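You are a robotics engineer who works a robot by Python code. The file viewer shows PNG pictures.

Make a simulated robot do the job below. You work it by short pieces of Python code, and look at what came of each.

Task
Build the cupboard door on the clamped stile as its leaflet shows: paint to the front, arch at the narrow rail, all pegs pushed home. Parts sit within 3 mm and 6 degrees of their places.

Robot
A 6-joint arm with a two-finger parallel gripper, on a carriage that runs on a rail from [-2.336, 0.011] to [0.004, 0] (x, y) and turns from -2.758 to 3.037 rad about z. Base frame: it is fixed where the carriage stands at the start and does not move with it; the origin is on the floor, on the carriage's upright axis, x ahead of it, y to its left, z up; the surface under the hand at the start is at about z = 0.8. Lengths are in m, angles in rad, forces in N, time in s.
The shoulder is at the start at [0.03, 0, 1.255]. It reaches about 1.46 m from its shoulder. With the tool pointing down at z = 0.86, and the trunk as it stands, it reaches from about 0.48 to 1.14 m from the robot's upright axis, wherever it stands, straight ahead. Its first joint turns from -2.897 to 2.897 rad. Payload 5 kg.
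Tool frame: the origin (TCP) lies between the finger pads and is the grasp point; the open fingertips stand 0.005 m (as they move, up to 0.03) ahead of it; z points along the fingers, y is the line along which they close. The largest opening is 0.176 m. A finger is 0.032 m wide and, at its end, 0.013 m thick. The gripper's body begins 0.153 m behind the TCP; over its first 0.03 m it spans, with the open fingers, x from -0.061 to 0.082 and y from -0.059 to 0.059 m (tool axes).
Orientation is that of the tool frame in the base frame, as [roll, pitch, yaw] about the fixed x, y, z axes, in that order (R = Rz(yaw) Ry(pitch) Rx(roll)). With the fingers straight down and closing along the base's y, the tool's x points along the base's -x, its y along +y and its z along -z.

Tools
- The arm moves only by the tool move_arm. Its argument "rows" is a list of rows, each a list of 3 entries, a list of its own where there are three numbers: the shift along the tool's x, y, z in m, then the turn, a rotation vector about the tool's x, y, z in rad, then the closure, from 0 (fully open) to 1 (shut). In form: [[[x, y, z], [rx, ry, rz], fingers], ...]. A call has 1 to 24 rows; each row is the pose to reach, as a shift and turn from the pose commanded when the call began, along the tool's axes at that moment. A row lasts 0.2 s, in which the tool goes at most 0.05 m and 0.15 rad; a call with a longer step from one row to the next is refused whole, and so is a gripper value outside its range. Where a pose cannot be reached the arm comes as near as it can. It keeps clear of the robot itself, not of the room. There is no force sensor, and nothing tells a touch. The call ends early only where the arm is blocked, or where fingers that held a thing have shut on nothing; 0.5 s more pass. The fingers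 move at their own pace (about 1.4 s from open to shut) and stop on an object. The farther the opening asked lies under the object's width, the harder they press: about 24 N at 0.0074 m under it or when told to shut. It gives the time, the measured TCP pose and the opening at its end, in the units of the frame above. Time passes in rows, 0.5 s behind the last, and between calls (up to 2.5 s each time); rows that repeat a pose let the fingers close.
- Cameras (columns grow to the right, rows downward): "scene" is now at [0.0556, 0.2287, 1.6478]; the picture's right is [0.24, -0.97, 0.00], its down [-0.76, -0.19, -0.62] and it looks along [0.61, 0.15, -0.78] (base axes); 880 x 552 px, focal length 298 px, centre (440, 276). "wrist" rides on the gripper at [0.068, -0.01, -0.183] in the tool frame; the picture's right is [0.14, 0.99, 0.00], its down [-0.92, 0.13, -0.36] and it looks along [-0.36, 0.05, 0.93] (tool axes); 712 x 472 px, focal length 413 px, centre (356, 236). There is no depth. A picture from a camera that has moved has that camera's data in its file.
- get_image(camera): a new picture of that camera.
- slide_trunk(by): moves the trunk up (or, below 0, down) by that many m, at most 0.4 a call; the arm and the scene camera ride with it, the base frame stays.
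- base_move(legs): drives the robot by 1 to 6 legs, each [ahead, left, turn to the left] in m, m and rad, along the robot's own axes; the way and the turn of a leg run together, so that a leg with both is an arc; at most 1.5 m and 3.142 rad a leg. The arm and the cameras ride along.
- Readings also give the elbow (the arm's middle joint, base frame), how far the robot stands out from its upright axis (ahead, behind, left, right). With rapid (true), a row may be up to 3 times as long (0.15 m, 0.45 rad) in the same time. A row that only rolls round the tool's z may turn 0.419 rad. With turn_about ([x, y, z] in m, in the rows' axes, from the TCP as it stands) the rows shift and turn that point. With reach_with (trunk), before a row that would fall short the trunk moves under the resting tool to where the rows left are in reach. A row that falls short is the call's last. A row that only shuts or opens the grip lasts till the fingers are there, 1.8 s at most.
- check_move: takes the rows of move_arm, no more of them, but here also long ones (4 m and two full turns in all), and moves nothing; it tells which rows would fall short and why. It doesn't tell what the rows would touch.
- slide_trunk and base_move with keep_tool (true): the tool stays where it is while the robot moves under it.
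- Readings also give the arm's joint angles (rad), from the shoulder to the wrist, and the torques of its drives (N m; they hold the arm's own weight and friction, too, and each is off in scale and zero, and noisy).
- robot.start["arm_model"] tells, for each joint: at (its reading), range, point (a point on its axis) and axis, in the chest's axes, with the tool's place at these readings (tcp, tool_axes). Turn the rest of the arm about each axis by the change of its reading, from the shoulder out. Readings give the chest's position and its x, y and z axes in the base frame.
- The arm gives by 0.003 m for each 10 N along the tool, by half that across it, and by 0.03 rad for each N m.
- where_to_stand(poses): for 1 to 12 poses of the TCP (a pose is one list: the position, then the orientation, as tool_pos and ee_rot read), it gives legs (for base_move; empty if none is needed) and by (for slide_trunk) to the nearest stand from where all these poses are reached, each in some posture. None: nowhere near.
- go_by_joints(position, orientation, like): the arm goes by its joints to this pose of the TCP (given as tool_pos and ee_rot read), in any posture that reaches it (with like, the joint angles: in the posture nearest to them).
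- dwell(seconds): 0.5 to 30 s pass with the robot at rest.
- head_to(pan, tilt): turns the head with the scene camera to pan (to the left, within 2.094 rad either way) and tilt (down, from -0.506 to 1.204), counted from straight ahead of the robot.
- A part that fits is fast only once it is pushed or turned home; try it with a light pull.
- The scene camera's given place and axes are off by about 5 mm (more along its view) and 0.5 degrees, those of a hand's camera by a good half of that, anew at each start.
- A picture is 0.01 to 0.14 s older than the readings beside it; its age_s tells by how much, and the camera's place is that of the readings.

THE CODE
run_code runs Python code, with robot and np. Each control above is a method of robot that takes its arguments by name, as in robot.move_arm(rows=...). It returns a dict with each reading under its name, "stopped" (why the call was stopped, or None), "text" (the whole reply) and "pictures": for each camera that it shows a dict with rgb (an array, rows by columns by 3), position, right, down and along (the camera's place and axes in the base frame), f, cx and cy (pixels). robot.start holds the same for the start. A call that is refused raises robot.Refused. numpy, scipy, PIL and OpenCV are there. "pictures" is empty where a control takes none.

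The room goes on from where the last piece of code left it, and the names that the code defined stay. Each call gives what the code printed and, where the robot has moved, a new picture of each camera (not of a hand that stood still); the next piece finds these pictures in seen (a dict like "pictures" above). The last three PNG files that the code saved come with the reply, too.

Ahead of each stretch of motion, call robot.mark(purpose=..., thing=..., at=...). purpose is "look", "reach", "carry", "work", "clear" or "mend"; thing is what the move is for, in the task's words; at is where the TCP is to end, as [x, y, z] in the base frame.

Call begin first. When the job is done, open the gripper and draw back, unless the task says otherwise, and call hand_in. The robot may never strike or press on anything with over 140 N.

Request:
begin()

```text
The code runs in /workdir/runs/start0.
time: 0.0
tool_pos: [0.6174, -0.288, 1.1814]
ee_rot: [3.141, 0.0, 3.141]
grip_width: 0.1759
joint angles: [0.454, 0.417, 0.0, 1.984, 0.0, 0.742, -0.454]
joint torques: [0.98, -53.61, 2.64, -17.68, -0.17, 0.2, 0.15]
elbow: [0.3041, -0.1339, 1.8321]
trunk travel left (down, up): [-0.222, 0.128]
robot x, y, heading: [0.0014, -0.0017, 0.002]
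stands out: [0.689, 2.567, 0.364, 0.407]
chest position: [-0.0008, 0.0004, 1.2552]
chest axes: [[1.0, 0.0, 0.0], [0.0, 1.0, 0.0], [0.0, 0.0, 1.0]]
head pan, tilt: [0.243, 0.897]
at 0 s; pictures: scene, wrist
```

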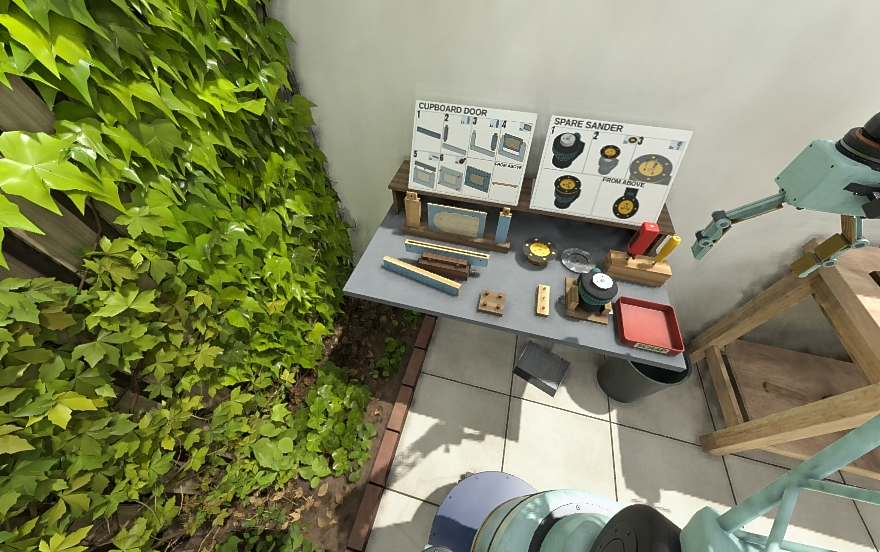

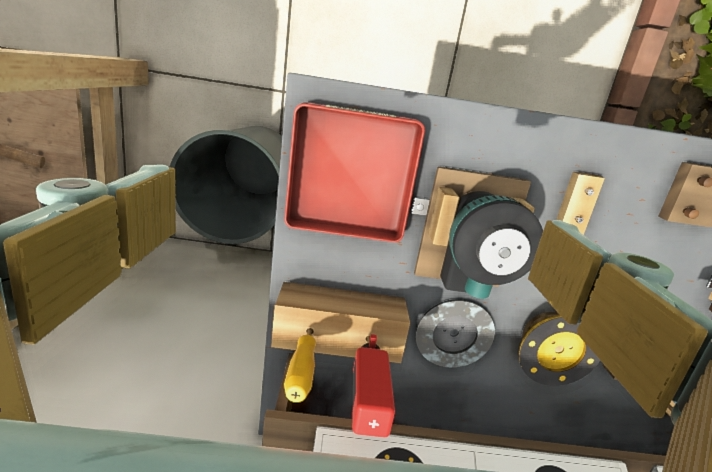

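```python
from PIL import Image
import os
print(os.getcwd())
s=robot.start
print(s.keys())
print(s['arm_model'])
for k,p in s['pictures'].items():
    print(k,{a:b for a,b in p.items() if a!='rgb'})
def crop(p,box,sc,name):
    im=Image.fromarray(p['rgb'] if isinstance(p,dict) else p).crop(box)
    im=im.resize((int(im.width*sc),int(im.height*sc)),Image.BICUBIC); im.save(name)
p=s['pictures']['scene']
crop(p,(400,90,550,215),8,'a.png')
crop(p,(360,180,580,330),6,'b.png')
```

```text
/workdir/runs/start0
dict_keys(['stopped', 'text', 'time', 'tool_pos', 'ee_rot', 'grip_width', 'joint angles', 'joint torques', 'elbow', 'trunk travel left (down, up)', 'robot x, y, heading', 'stands out', 'chest position', 'chest axes', 'head pan, tilt', 'pictures', 'arm_model'])
{'at': [0.45413, 0.41644, 0.0, 1.98392, -0.00017, 0.74142, -0.45413], 'range': [[-2.86234, 2.86234], [-1.46608, 2.05949], [0.0, 0.0], [0.03491, 2.56563], [-2.86234, 2.86234], [-2.00713, 2.00713], [-3.00197, 3.00197]], 'point': [[0.03, 0.0, -0.178], [0.03, 0.0, 0.0], [0.1008, -0.0346, 0.1782], [0.3031, -0.1333, 0.5759], [0.4243, -0.1925, 0.4953], [0.6184, -0.2873, 0.2593], [0.6184, -0.2873, 0.1893]], 'axis': [[0.0, 0.0, -1.0], [0.4387, 0.8986, 0.0], [0.0, 0.0, 0.0], [0.4387, 0.8986, 0.0], [0.6068, -0.2963, -0.7375], [0.4386, 0.8987, -0.0001], [0.0, -0.0001, -1.0]], 'slides': [False, False, False, False, False, False, False], 'tcp': [0.6184, -0.2873, -0.0737], 'tool_axes': [[-1.0, -0.0001, 0.0], [-0.0001, 1.0, -0.0001], [0.0, -0.0001, -1.0]]}
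scene {'position': array([0.0556, 0.2287, 1.6478]), 'right': array([ 0.2396, -0.9709,  0.    ]), 'down': array([-0.7584, -0.1872, -0.6244]), 'along': array([ 0.6062,  0.1496, -0.7811]), 'f': 298.3, 'cx': 440.0, 'cy': 276.0, 'age_s': 0.035}
wrist {'position': array([ 0.5498, -0.2948,  1.3636]), 'right': array([-1.381e-01,  9.904e-01, -4.000e-04]), 'down': array([0.9228, 0.1288, 0.3632]), 'along': array([ 0.3597,  0.0498, -0.9317]), 'f': 412.7, 'cx': 356.0, 'cy': 236.0, 'age_s': 0.042}
at 0 s; pictures: a.png, b.png
```

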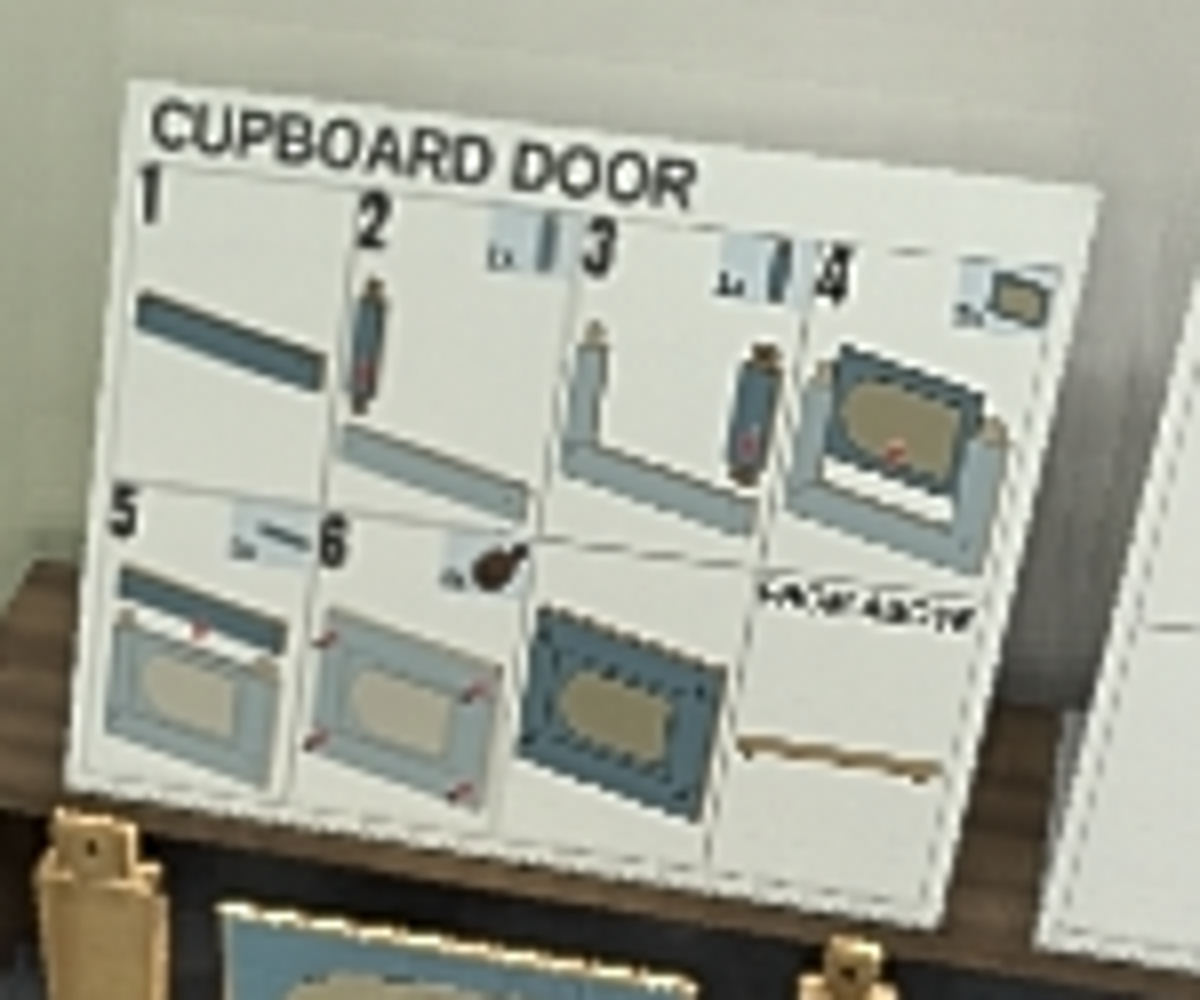

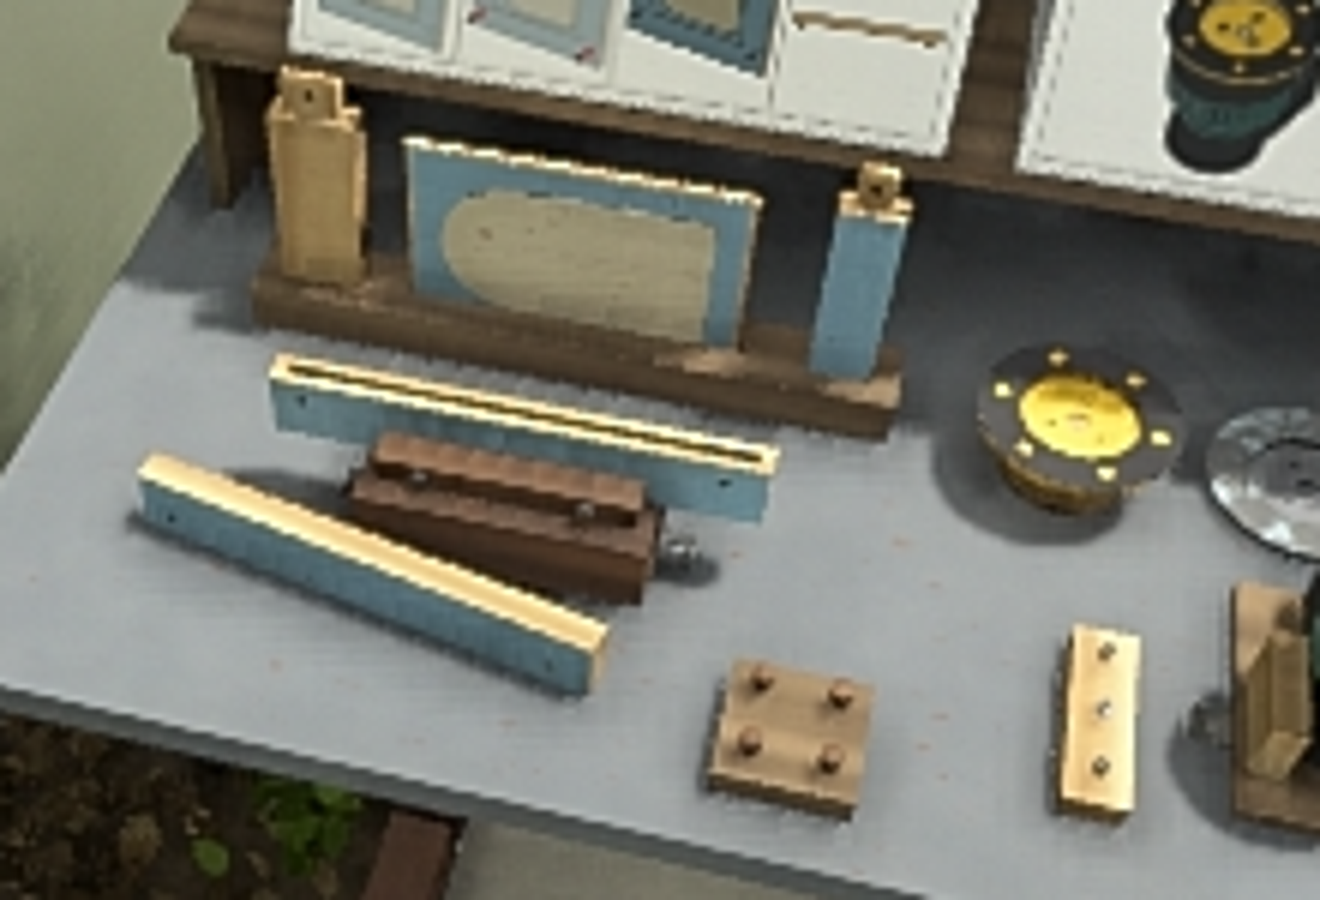

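```python
from scipy.spatial.transform import Rotation as Rot
from PIL import ImageDraw
np.set_printoptions(precision=4,suppress=True,linewidth=150)
def ray(p,u,v):
    d=np.array(p['along'])+np.array(p['right'])*(u-p['cx'])/p['f']+np.array(p['down'])*(v-p['cy'])/p['f']
    return np.array(p['position']),d/np.linalg.norm(d)
def onz(p,u,v,z):
    o,d=ray(p,u,v); return o+d*(z-o[2])/d[2]
def onx(p,u,v,x):
    o,d=ray(p,u,v); return o+d*(x-o[0])/d[0]
def proj(p,X):
    X=np.atleast_2d(X)-p['position']; z=X@p['along']
    return np.stack([p['cx']+p['f']*(X@p['right'])/z,p['cy']+p['f']*(X@p['down'])/z],-1)
S0=s['pictures']['scene'];W0=s['pictures']['wrist']
def b(u,v): return 360+u/6,180+v/6
for n,(u,v) in dict(rackL=(255,328),rackR=(885,440),looseL=(145,530),looseR=(585,697),blockL=(705,792),blockR=(852,818),clampR=(640,603),tableFL=(0,680)).items():
    print(n,onz(S0,*b(u,v),0.8))
def tri(obs):
    A=np.zeros((3,3));B=np.zeros(3)
    for p,u,v in obs:
        o,d=ray(p,u,v);M=np.eye(3)-np.outer(d,d);A+=M;B+=M@o
    X=np.linalg.solve(A,B)
    return X,[ (proj(p,X)[0]-[u,v]).round(1) for p,u,v in obs]
print(tri([(S0,685.5,370),(W0,289,72)]))
print(tri([(S0,*b(1102,766)),(W0,590,191)]))
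print(tri([(S0,*b(841,692)),(W0,691,213)]))
crop(S0,(375,185,465,275),12,'a.png')
crop(S0,(440,200,530,320),10,'b.png')
crop(W0,(0,0,712,472),2,'c.png')
```

```text
rackL [0.887  0.5919 0.8   ]
rackR [0.8854 0.1641 0.8   ]
looseL [0.6993 0.6012 0.8   ]
looseR [0.6415 0.3111 0.8   ]
blockL [0.5949 0.2336 0.8   ]
blockR [0.5977 0.1528 0.8   ]
clampR [0.7164 0.293  0.8   ]
tableFL [0.572  0.6427 0.8   ]
(array([ 0.5533, -0.3855,  0.793 ]), [array([-2.2, -1.8]), array([-3.4, -4.5])])
(array([0.6459, 0.0299, 0.8314]), [array([-0.4, -1. ]), array([-1.1, -2.4])])
(array([0.6564, 0.172 , 0.8362]), [array([-0.2, -0.7]), array([-0.8, -1.7])])
at 0 s; pictures: a.png, b.png, c.png
```

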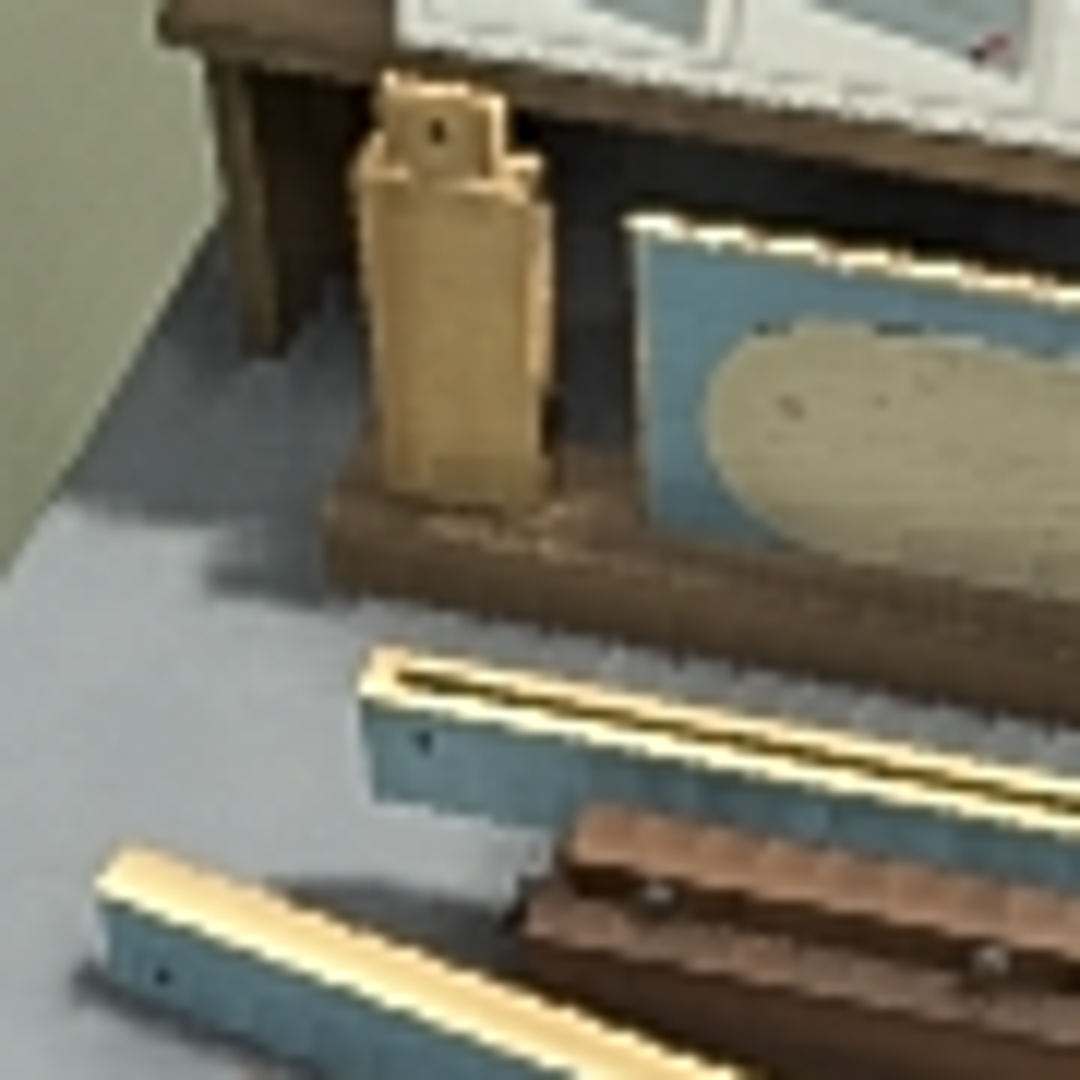

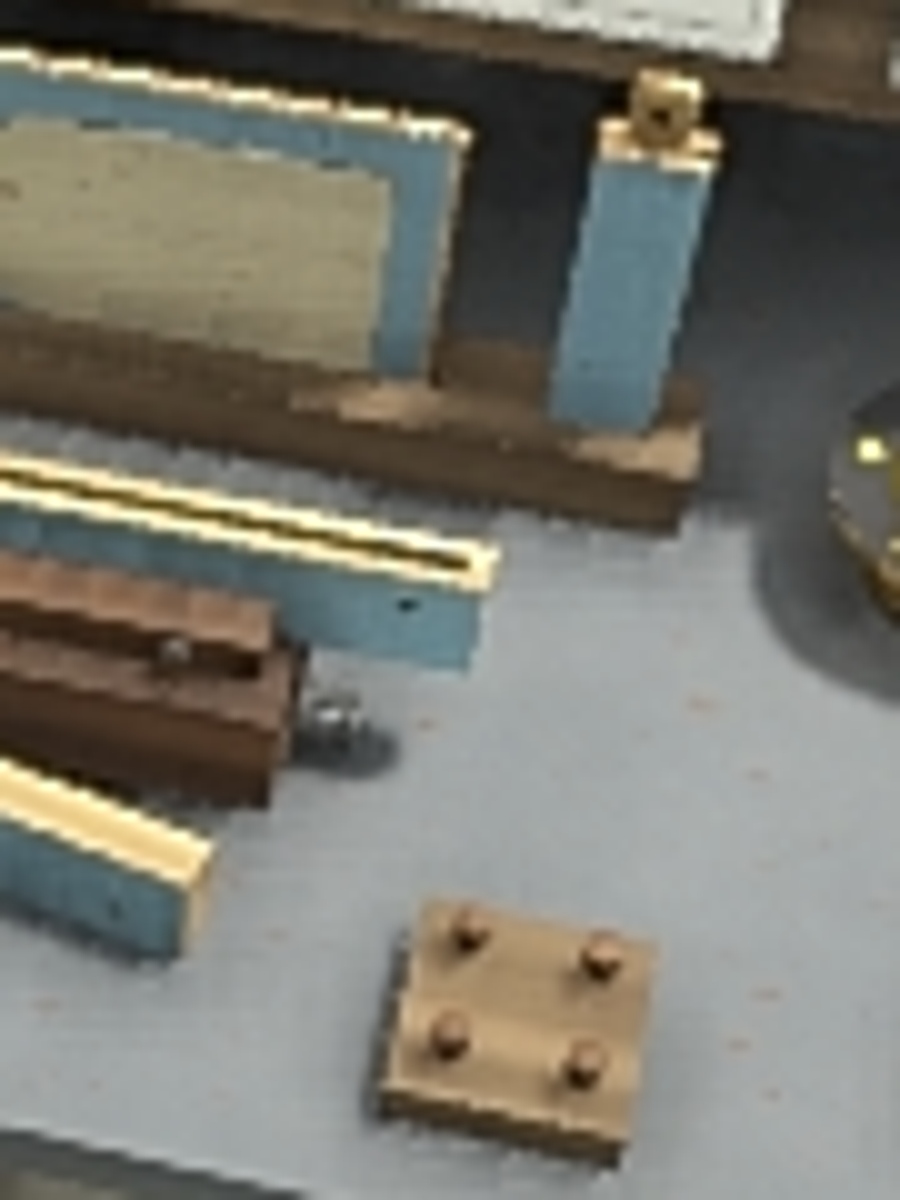

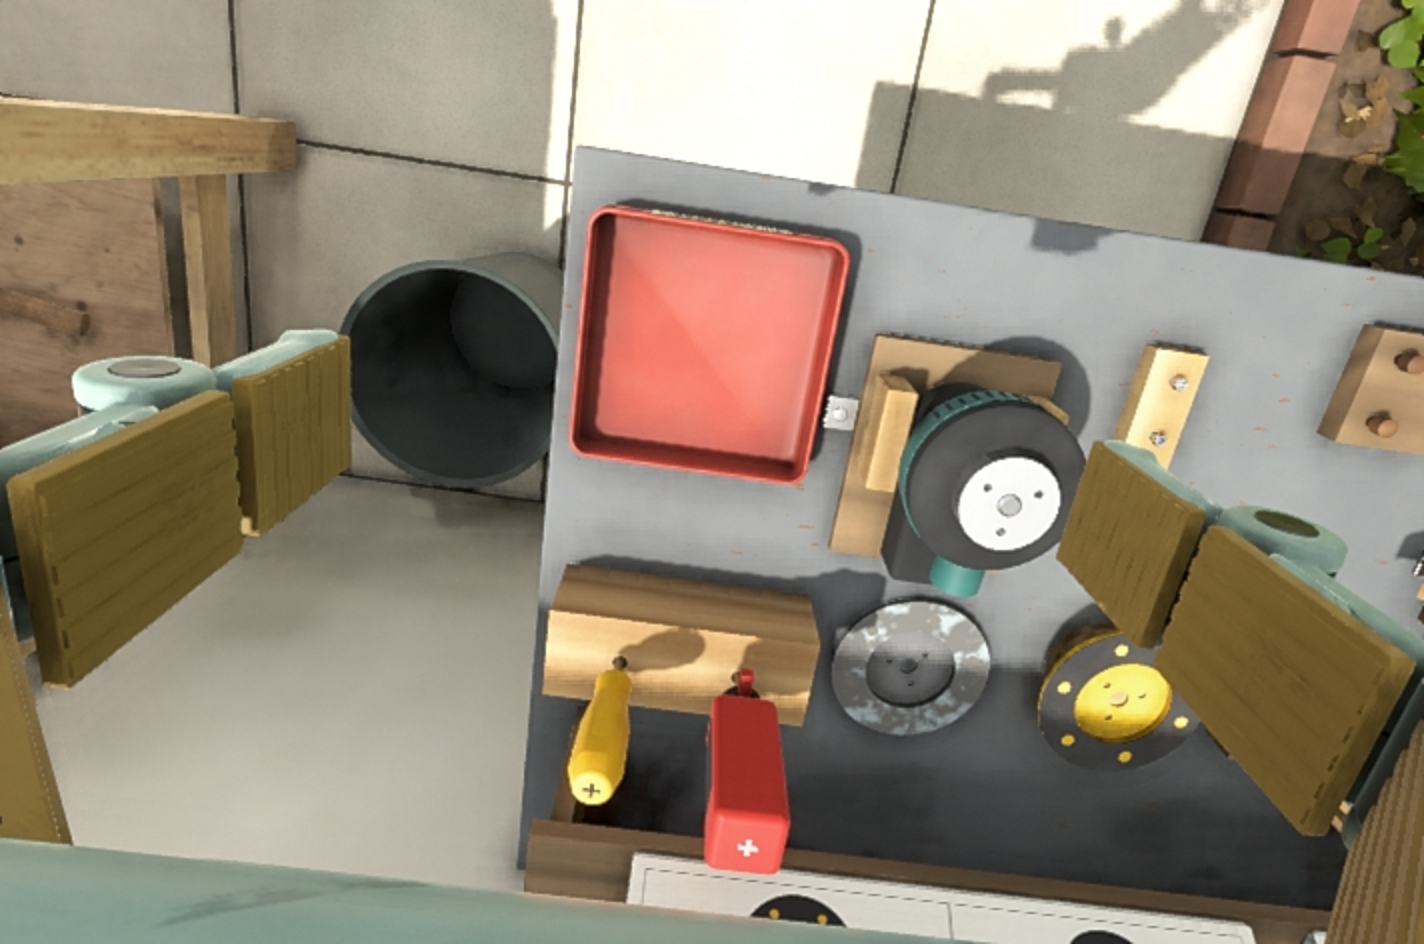

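```python
print('leg',onz(S0,*b(222,208),0.8))
xs=onz(S0,*b(222,208),0.8)[0]
print('shelf front top',onx(S0,*b(172,36),xs-0.01))
print('leaflet bottom L',onz(S0,*b(290,50),0.94),'R',onz(S0,*b(945,155),0.94))
print('leaflet top',onx(S0,416,100,1.12),onx(S0,537,113,1.12))
for n,(u,v) in dict(nTenTop=(880,166),nShL=(840,210),nShR=(908,222),nBotL=(812,372),nBotR=(873,380),wTenTop=(308,72),wShL=(270,115),wShR=(355,128),panL=(408,142),panR=(762,200),panBR=(738,350)).items():
    print(n,onx(S0,*b(u,v),0.91))
for n,(u,v) in dict(tl=(270,376),tr=(773,474),bl=(276,428),br=(762,520),hl=(302,400),hr=(724,483)).items():
    print(n,onx(S0,*b(u,v),0.74),onx(S0,*b(u,v),0.75))
print(tri([(S0,529.5,208.5),(W0,712,459)]),tri([(S0,657,223),(W0,316,427)]))
```

```text
leg [1.0007 0.6548 0.8   ]
shelf front top [0.9907 0.6683 0.9496]
leaflet bottom L [1.0075 0.5931 0.94  ] R [1.0007 0.1633 0.94  ]
leaflet top [1.12   0.5767 1.2231] [1.12   0.1669 1.2216]
nTenTop [0.91   0.2036 0.9937]
nShL [0.91   0.2209 0.9581]
nShR [0.91   0.1809 0.9571]
nBotL [0.91   0.2181 0.8249]
nBotR [0.91   0.1791 0.827 ]
wTenTop [0.91   0.5457 0.9987]
wShL [0.91   0.5731 0.9626]
wShR [0.91   0.5184 0.9628]
panL [0.91   0.4849 0.9585]
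panR [0.91   0.2669 0.9565]
panBR [0.91   0.2673 0.8331]
tl [0.74   0.5224 0.9133] [0.75   0.5267 0.9026]
tr [0.74   0.23   0.9069] [0.75   0.23   0.8961]
bl [0.74   0.5228 0.8697] [0.75   0.5271 0.8583]
br [0.74   0.2312 0.8672] [0.75   0.2313 0.8558]
hl [0.74   0.5043 0.898 ] [0.75   0.5083 0.8871]
hr [0.74   0.2559 0.8924] [0.75   0.2563 0.8813]
(array([0.8734, 0.1338, 1.0365]), [array([ 0.1, -1.2]), array([-1.6, -3.8])]) (array([ 0.9519, -0.2869,  0.986 ]), [array([0. , 1.4]), array([0.5, 4.2])])
at 0 s; pictures: none, as the robot has not moved
```

```python
from scipy.spatial.transform import Slerp
import cv2, pickle
R0=np.diag([-1.,1,-1])
def Rz(a): return Rot.from_rotvec([0,0,a]).as_matrix()
def Ry(a): return Rot.from_rotvec([0,a,0]).as_matrix()
def Rx(a): return Rot.from_rotvec([a,0,0]).as_matrix()
D=np.pi/180
cmd=dict(p=np.array([0.6184,-0.2873,1.1814]),R=R0.copy(),g=0.0)
log=[]
def gw(w): return float(np.clip(1-w/0.176,0,1))
def plan(wps,R=None,g=None,v=0.045,w=0.135,blend=0.03,grange=(0,1),rrange=(0,1),nmin=1,ease=True):
    P=[cmd['p']]+[np.array(x,float) for x in wps]
    pts=[P[0]]
    for i in range(1,len(P)-1):
        a,b_,c=P[i-1],P[i],P[i+1]
        r1=min(blend,np.linalg.norm(a-b_)/2);r2=min(blend,np.linalg.norm(c-b_)/2)
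        s_=b_+(a-b_)/np.linalg.norm(a-b_)*r1;e=b_+(c-b_)/np.linalg.norm(c-b_)*r2
        for t in np.linspace(0,1,12): pts.append((1-t)**2*s_+2*t*(1-t)*b_+t*t*e)
    pts.append(P[-1]);pts=np.array(pts)
    L=np.r_[0,np.cumsum(np.linalg.norm(np.diff(pts,axis=0),axis=1)+1e-9)]
    R=cmd['R'] if R is None else R; g=cmd['g'] if g is None else g
    rv=R if np.shape(R)==(3,) else Rot.from_matrix(R@cmd['R'].T).as_rotvec()
    for n in range(nmin,200):
        sp=np.ones(n)
        if ease and n>=4: sp[0]=sp[-1]=0.5
        u=np.cumsum(sp)/sp.sum()
        fr=np.clip((u-rrange[0])/(rrange[1]-rrange[0]),0,1)
        if np.max(np.diff(np.r_[0,u]))*L[-1]<=v and np.max(np.diff(np.r_[0,fr]))*np.linalg.norm(rv)<=w: break
    out=[]
    for ui,f in zip(u,fr):
        p=np.array([np.interp(ui*L[-1],L,pts[:,k]) for k in range(3)])
        fg=np.clip((ui-grange[0])/(grange[1]-grange[0]),0,1)
        out.append((p,Rot.from_rotvec(rv*f).as_matrix()@cmd['R'],cmd['g']+(g-cmd['g'])*fg))
    return out
def torows(tr):
    return [[(cmd['R'].T@(p-cmd['p'])).tolist(),Rot.from_matrix(cmd['R'].T@R).as_rotvec().tolist(),float(np.clip(g,0,1))] for p,R,g in tr]
def report(r):
    Rm=Rot.from_euler('xyz',r['ee_rot']).as_matrix()
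    print('#%d'%(len(log)-1),'t',r['time'],'stopped',r['stopped'],'pos',np.array(r['tool_pos']),'err mm',((np.array(r['tool_pos'])-cmd['p'])*1000).round(1),'rot err deg',(Rot.from_matrix(Rm@cmd['R'].T).as_rotvec()/D).round(2),'w',r['grip_width'])
    print('   q',r['joint angles'],'tau',r['joint torques'])
def run(tr,**kw):
    for i in range(0,len(tr),24):
        c=tr[i:i+24]
        r=robot.move_arm(rows=torows(c),**kw)
        cmd.update(p=c[-1][0].copy(),R=c[-1][1].copy(),g=c[-1][2])
        if r['stopped']: print(r['text']);break
    snap(r); return r
def snap(r):
    pics={k:robot.get_image(camera=k)['pictures'][k] for k in('wrist','scene')}
    log.append(dict(r={k:v for k,v in r.items() if k!='pictures'},p=cmd['p'].copy(),R=cmd['R'].copy(),g=cmd['g'],W=pics['wrist'],S=pics['scene']))
    report(r)
def check(tr):
    idx=np.unique(np.linspace(0,len(tr)-1,min(24,len(tr))).round().astype(int))
    print(len(tr),'rows;',robot.check_move(rows=torows([tr[i] for i in idx]))['text'])
RA=Rz(90*D)@R0; RB=Rz(-90*D)@R0
tr=plan([[0.78,0.12,1.14]],R=Rz(60*D)@R0,g=gw(0.11))
check(tr)
robot.mark(purpose='reach',thing='narrow rail',at=[0.915,0.20,0.95])
r=run(tr)
print(r['text'])
crop(log[-1]['W'],(0,0,712,472),2,'a.png')
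```

```text
11 rows; every row is in reach
#0 t 2.7 stopped None pos [0.7799 0.1204 1.1391] err mm [-0.1  0.4 -0.9] rot err deg [-0.6   0.11  0.02] w 0.1097
   q [-0.166, 0.583, 0.0, 1.773, -0.014, 0.789, -0.873] tau [0.42, -64.95, 2.26, -18.26, -0.57, 0.71, 0.18]
time: 2.7
tool_pos: [0.7799, 0.1204, 1.1391]
ee_rot: [-3.138, -0.01, -2.094]
grip_width: 0.1097
joint angles: [-0.166, 0.583, 0.0, 1.773, -0.014, 0.789, -0.873]
joint torques: [0.42, -64.95, 2.26, -18.26, -0.57, 0.71, 0.18]
elbow: [0.418, 0.065, 1.7715]
joints allow a turn about the tool's z of: [3.84, -2.094]
trunk travel left (down, up): [-0.222, 0.128]
robot x, y, heading: [0.0014, -0.0017, 0.002]
stands out: [0.858, 2.567, 0.363, 0.247]
chest position: [-0.0009, 0.0002, 1.2552]
chest axes: [[1.0, -0.0001, 0.0001], [0.0001, 1.0, 0.0002], [-0.0001, -0.0002, 1.0]]
head pan, tilt: [0.243, 0.897]
at 3 s; pictures: scene, wrist, a.png
```

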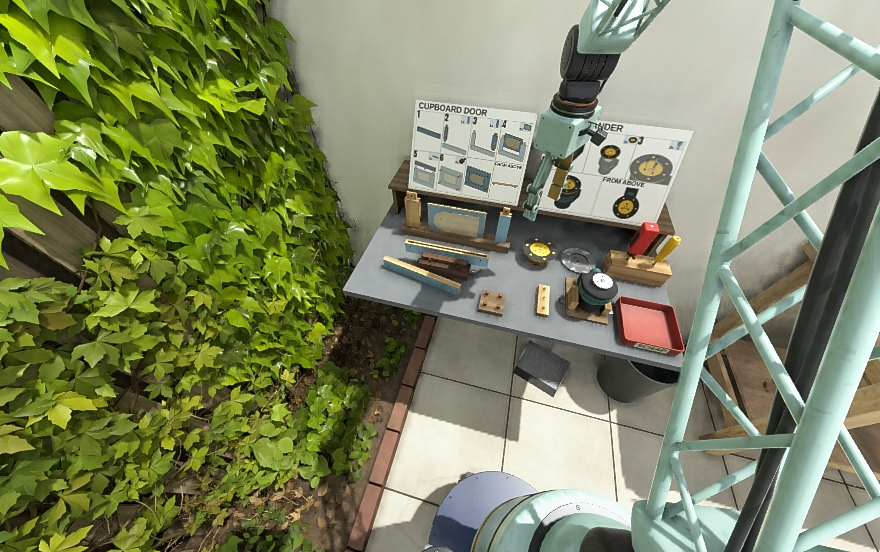

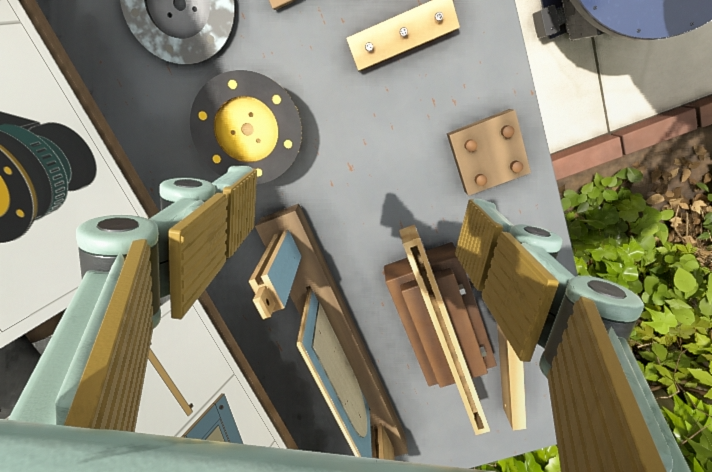

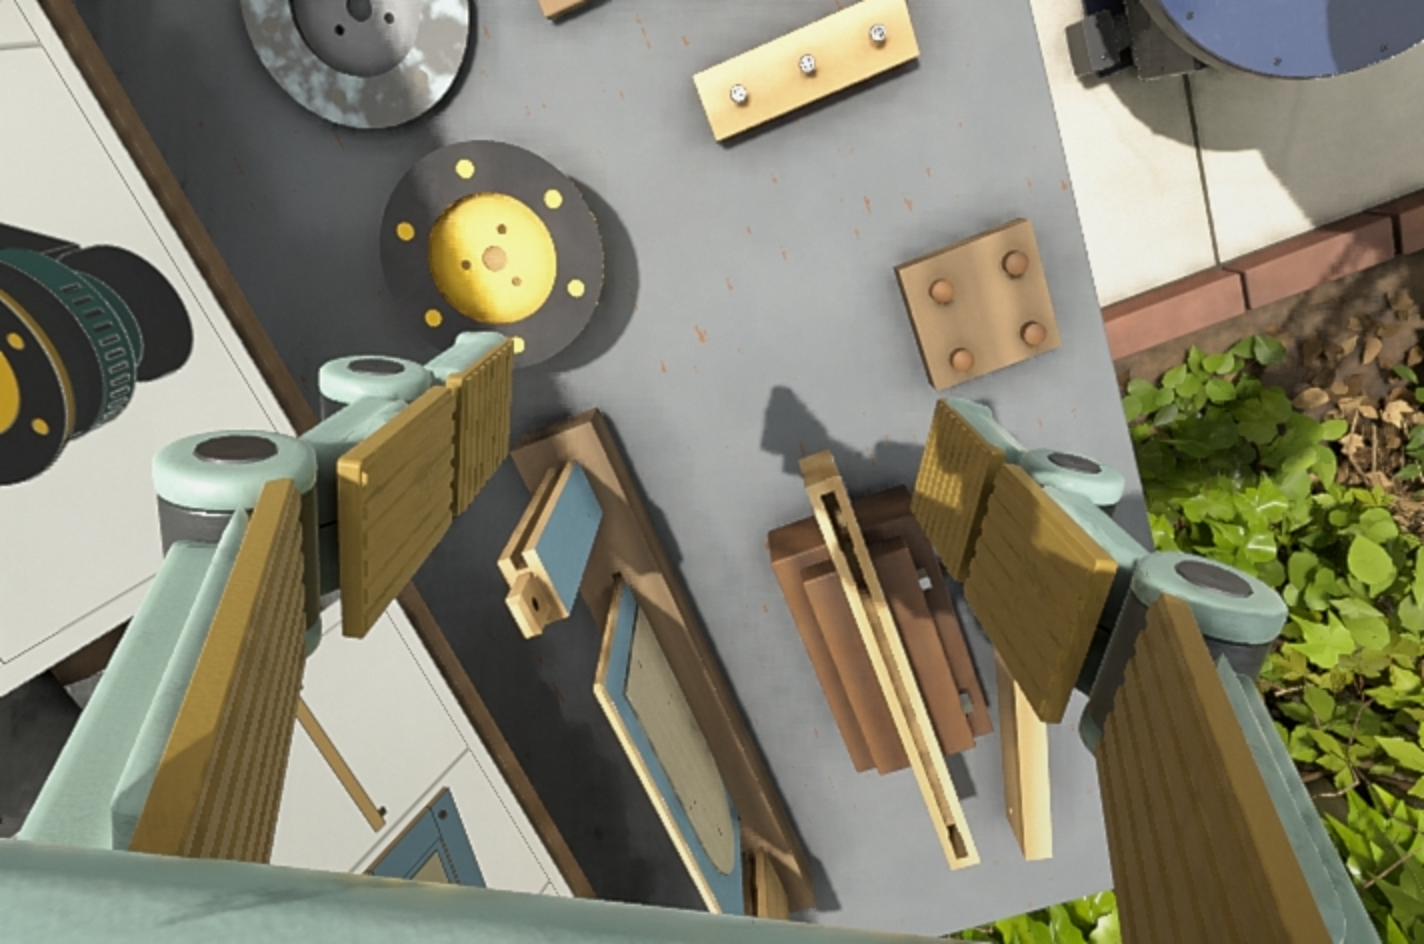

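```python
am=s['arm_model']
def fk(q,chest=np.array([-0.0008,0.0004,1.2552]),full=False):
    R=np.eye(3);t=np.zeros(3);pts=[]
    for i in range(7):
        ax=np.array(am['axis'][i]);pt=np.array(am['point'][i])
        pts.append(R@pt+t+chest)
        if np.linalg.norm(ax)<.5: continue
        Ri=Rot.from_rotvec(ax/np.linalg.norm(ax)*(q[i]-am['at'][i])).as_matrix()
        t=R@(pt-Ri@pt)+t;R=R@Ri
    o=(R@np.array(am['tcp'])+t+chest,R@np.array(am['tool_axes']).T)
    return o+(np.array(pts),) if full else o
def camR(p): return np.array([p['right'],p['down'],p['along']]).T
def toolR(r): return Rot.from_euler('xyz',r['ee_rot']).as_matrix()
for rr,W in((s,W0),(log[0]['r'],log[0]['W']),(log[0]['r'],seen['wrist'])):
    p,R=fk(rr['joint angles']);print(p,Rot.from_matrix(R).as_euler('xyz'),rr['tool_pos'],rr['ee_rot'])
    print(toolR(rr).T@(W['position']-rr['tool_pos']),(toolR(rr).T@camR(W)).T.ravel())
def zoom(p,box,sc,name,pts=None,lines=None,grid=10):
    im=Image.fromarray(p['rgb']).crop(box)
    im=im.resize((int(im.width*sc),int(im.height*sc)),Image.BICUBIC);d=ImageDraw.Draw(im)
    T=lambda uv:((uv[0]-box[0])*sc,(uv[1]-box[1])*sc)
    if pts is not None:
        for uv in proj(p,np.array(pts)):
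            x,y=T(uv);d.line([x-6,y,x+6,y],fill=(255,0,0));d.line([x,y-6,x,y+6],fill=(255,0,0))
    for l in (lines or []):
        d.line([T(uv) for uv in proj(p,np.array(l))],fill=(255,0,0))
    if name: im.save(name)
    return im
W=log[0]['W']
zoom(W,(235,200,335,330),8,'a.png');zoom(W,(380,215,480,335),8,'b.png');zoom(W,(440,340,540,450),8,'c.png')
```

```text
[ 0.6174 -0.2867  1.1811] [ 3.1411 -0.001   3.1416] [0.6174, -0.288, 1.1814] [3.141, 0.0, 3.141]
[ 0.0676 -0.0067 -0.1822] [ 0.1387  0.9903  0.001  -0.9227  0.1296 -0.3631 -0.3597  0.0495  0.9317]
[0.778  0.1225 1.139 ] [-3.1377 -0.0096 -2.0928] [0.7799, 0.1204, 1.1391] [-3.138, -0.01, -2.094]
[ 0.0683 -0.0067 -0.1821] [ 0.1397  0.9902  0.0013 -0.9224  0.1306 -0.3637 -0.3603  0.0496  0.9316]
[0.778  0.1225 1.139 ] [-3.1377 -0.0096 -2.0928] [0.7799, 0.1204, 1.1391] [-3.138, -0.01, -2.094]
[ 0.0683 -0.0067 -0.1821] [ 0.1397  0.9902  0.0013 -0.9224  0.1306 -0.3637 -0.3603  0.0496  0.9316]
at 3 s; pictures: a.png, b.png, c.png
```

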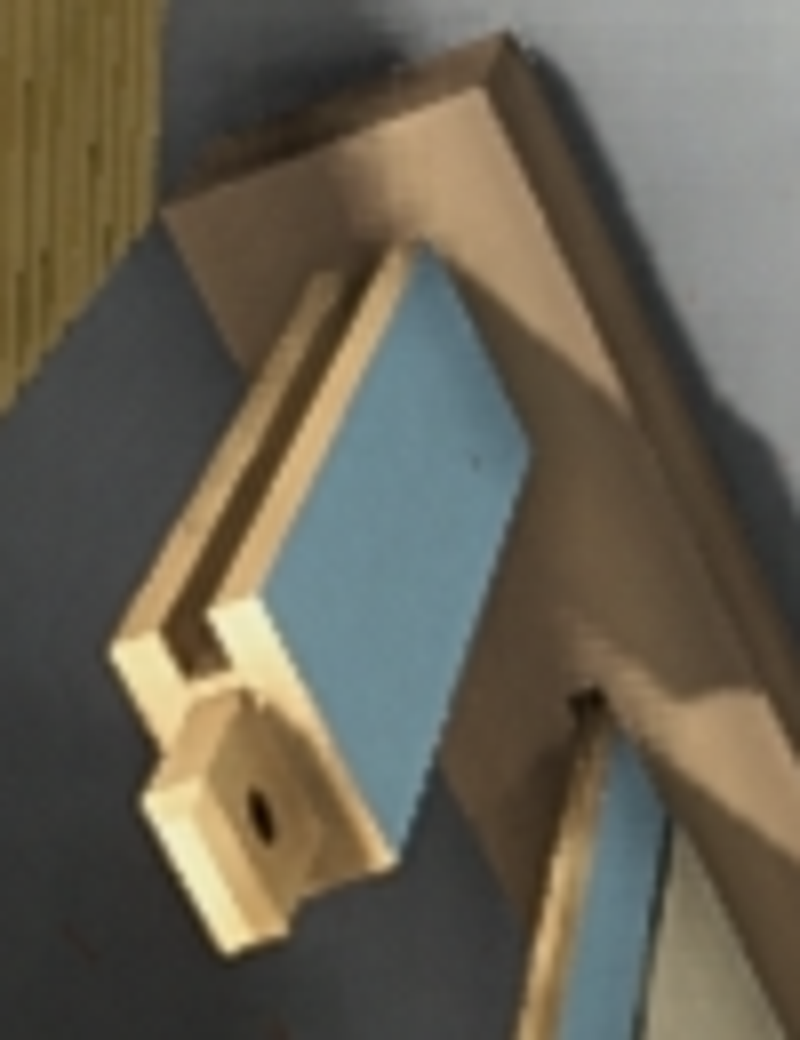

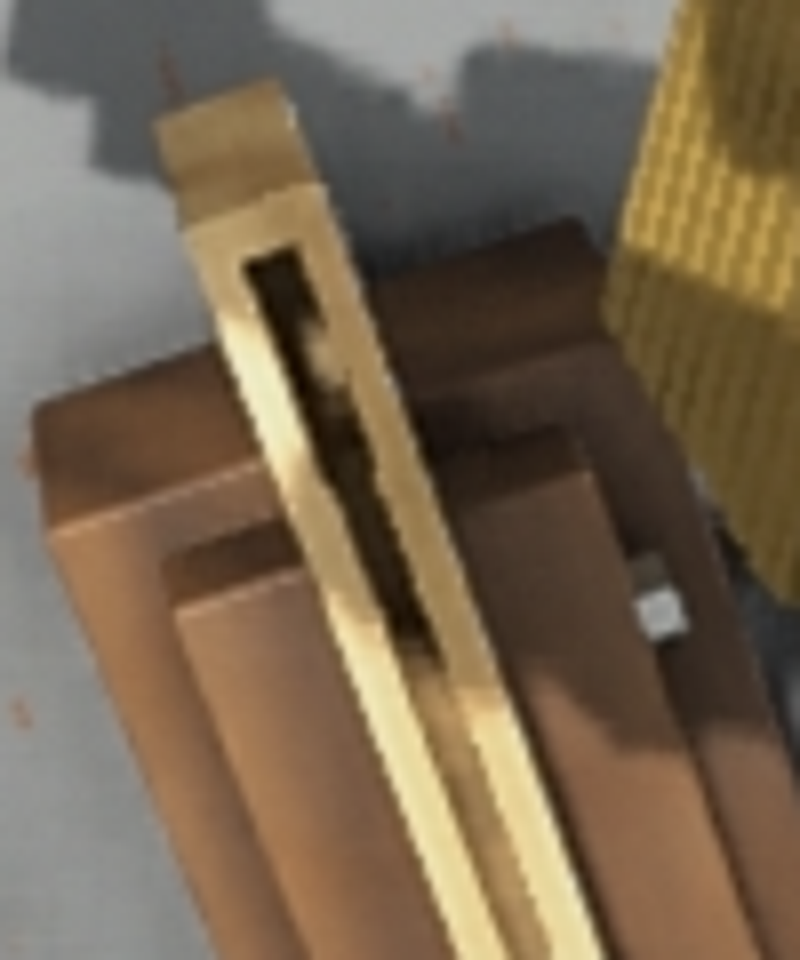

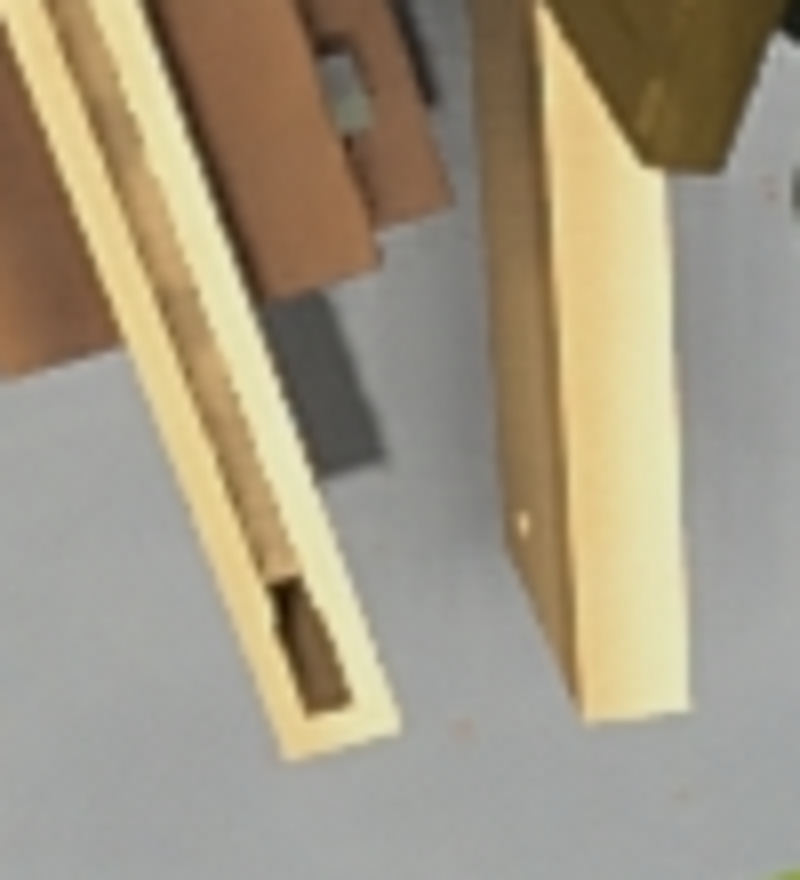

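```python
r=run(plan([[0.84,0.16,1.09]],R=RA,g=gw(0.11)))
crop(log[-1]['W'],(0,0,712,472),2,'a.png')
```

```text
#1 t 4.3 stopped None pos [0.8395 0.1602 1.0895] err mm [-0.5  0.2 -0.5] rot err deg [ 0.17  0.21 -0.01] w 0.1097
   q [-0.194, 0.71, 0.0, 1.63, 0.003, 0.806, -1.377] tau [2.03, -71.47, 2.71, -17.18, -0.14, 0.32, 0.24]
at 4 s; pictures: scene, wrist, a.png
```

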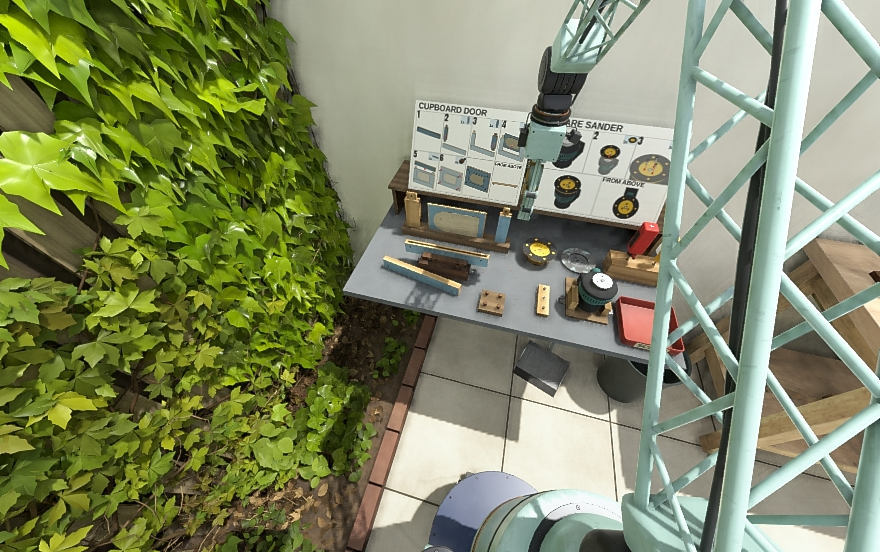

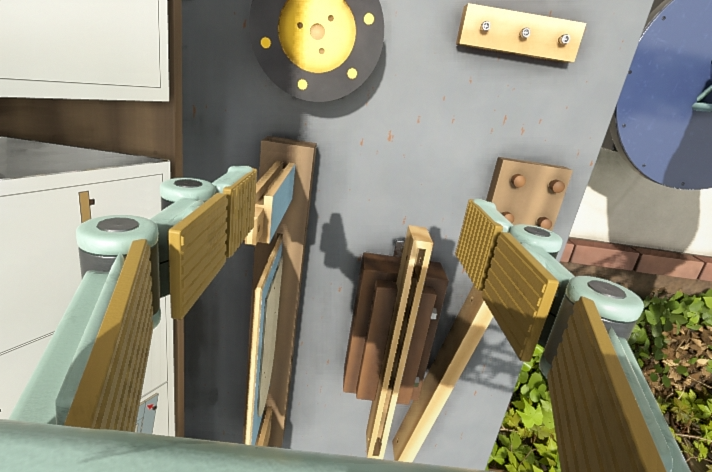

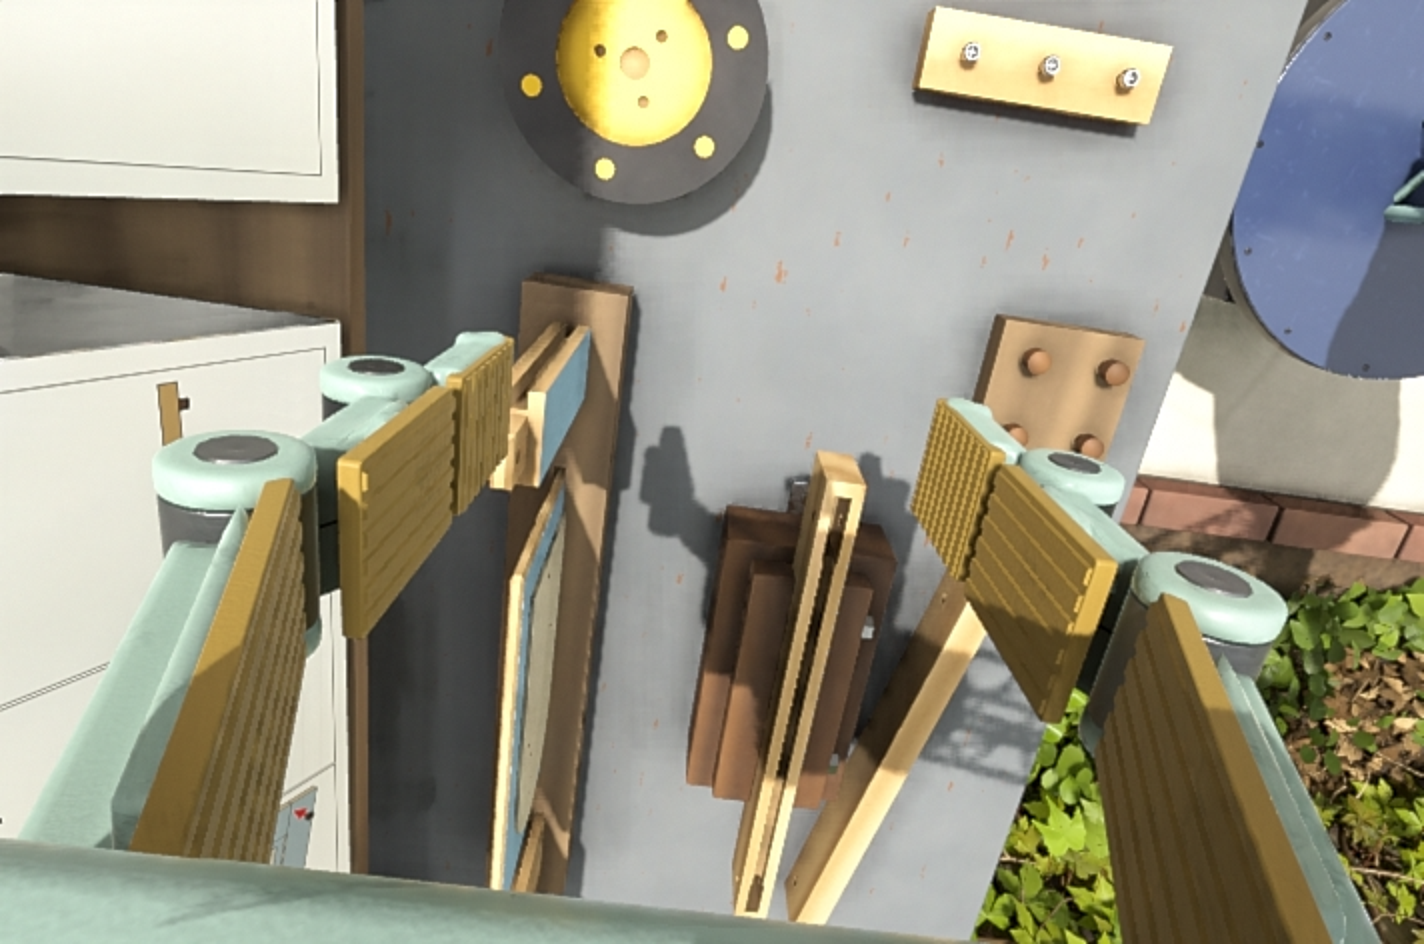

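```python
W=log[1]['W']
zoom(W,(230,130,330,260),8,'a.png');zoom(W,(350,215,460,335),8,'b.png');zoom(W,(335,370,435,472),8,'c.png')
```

```text
at 4 s; pictures: a.png, b.png, c.png
```

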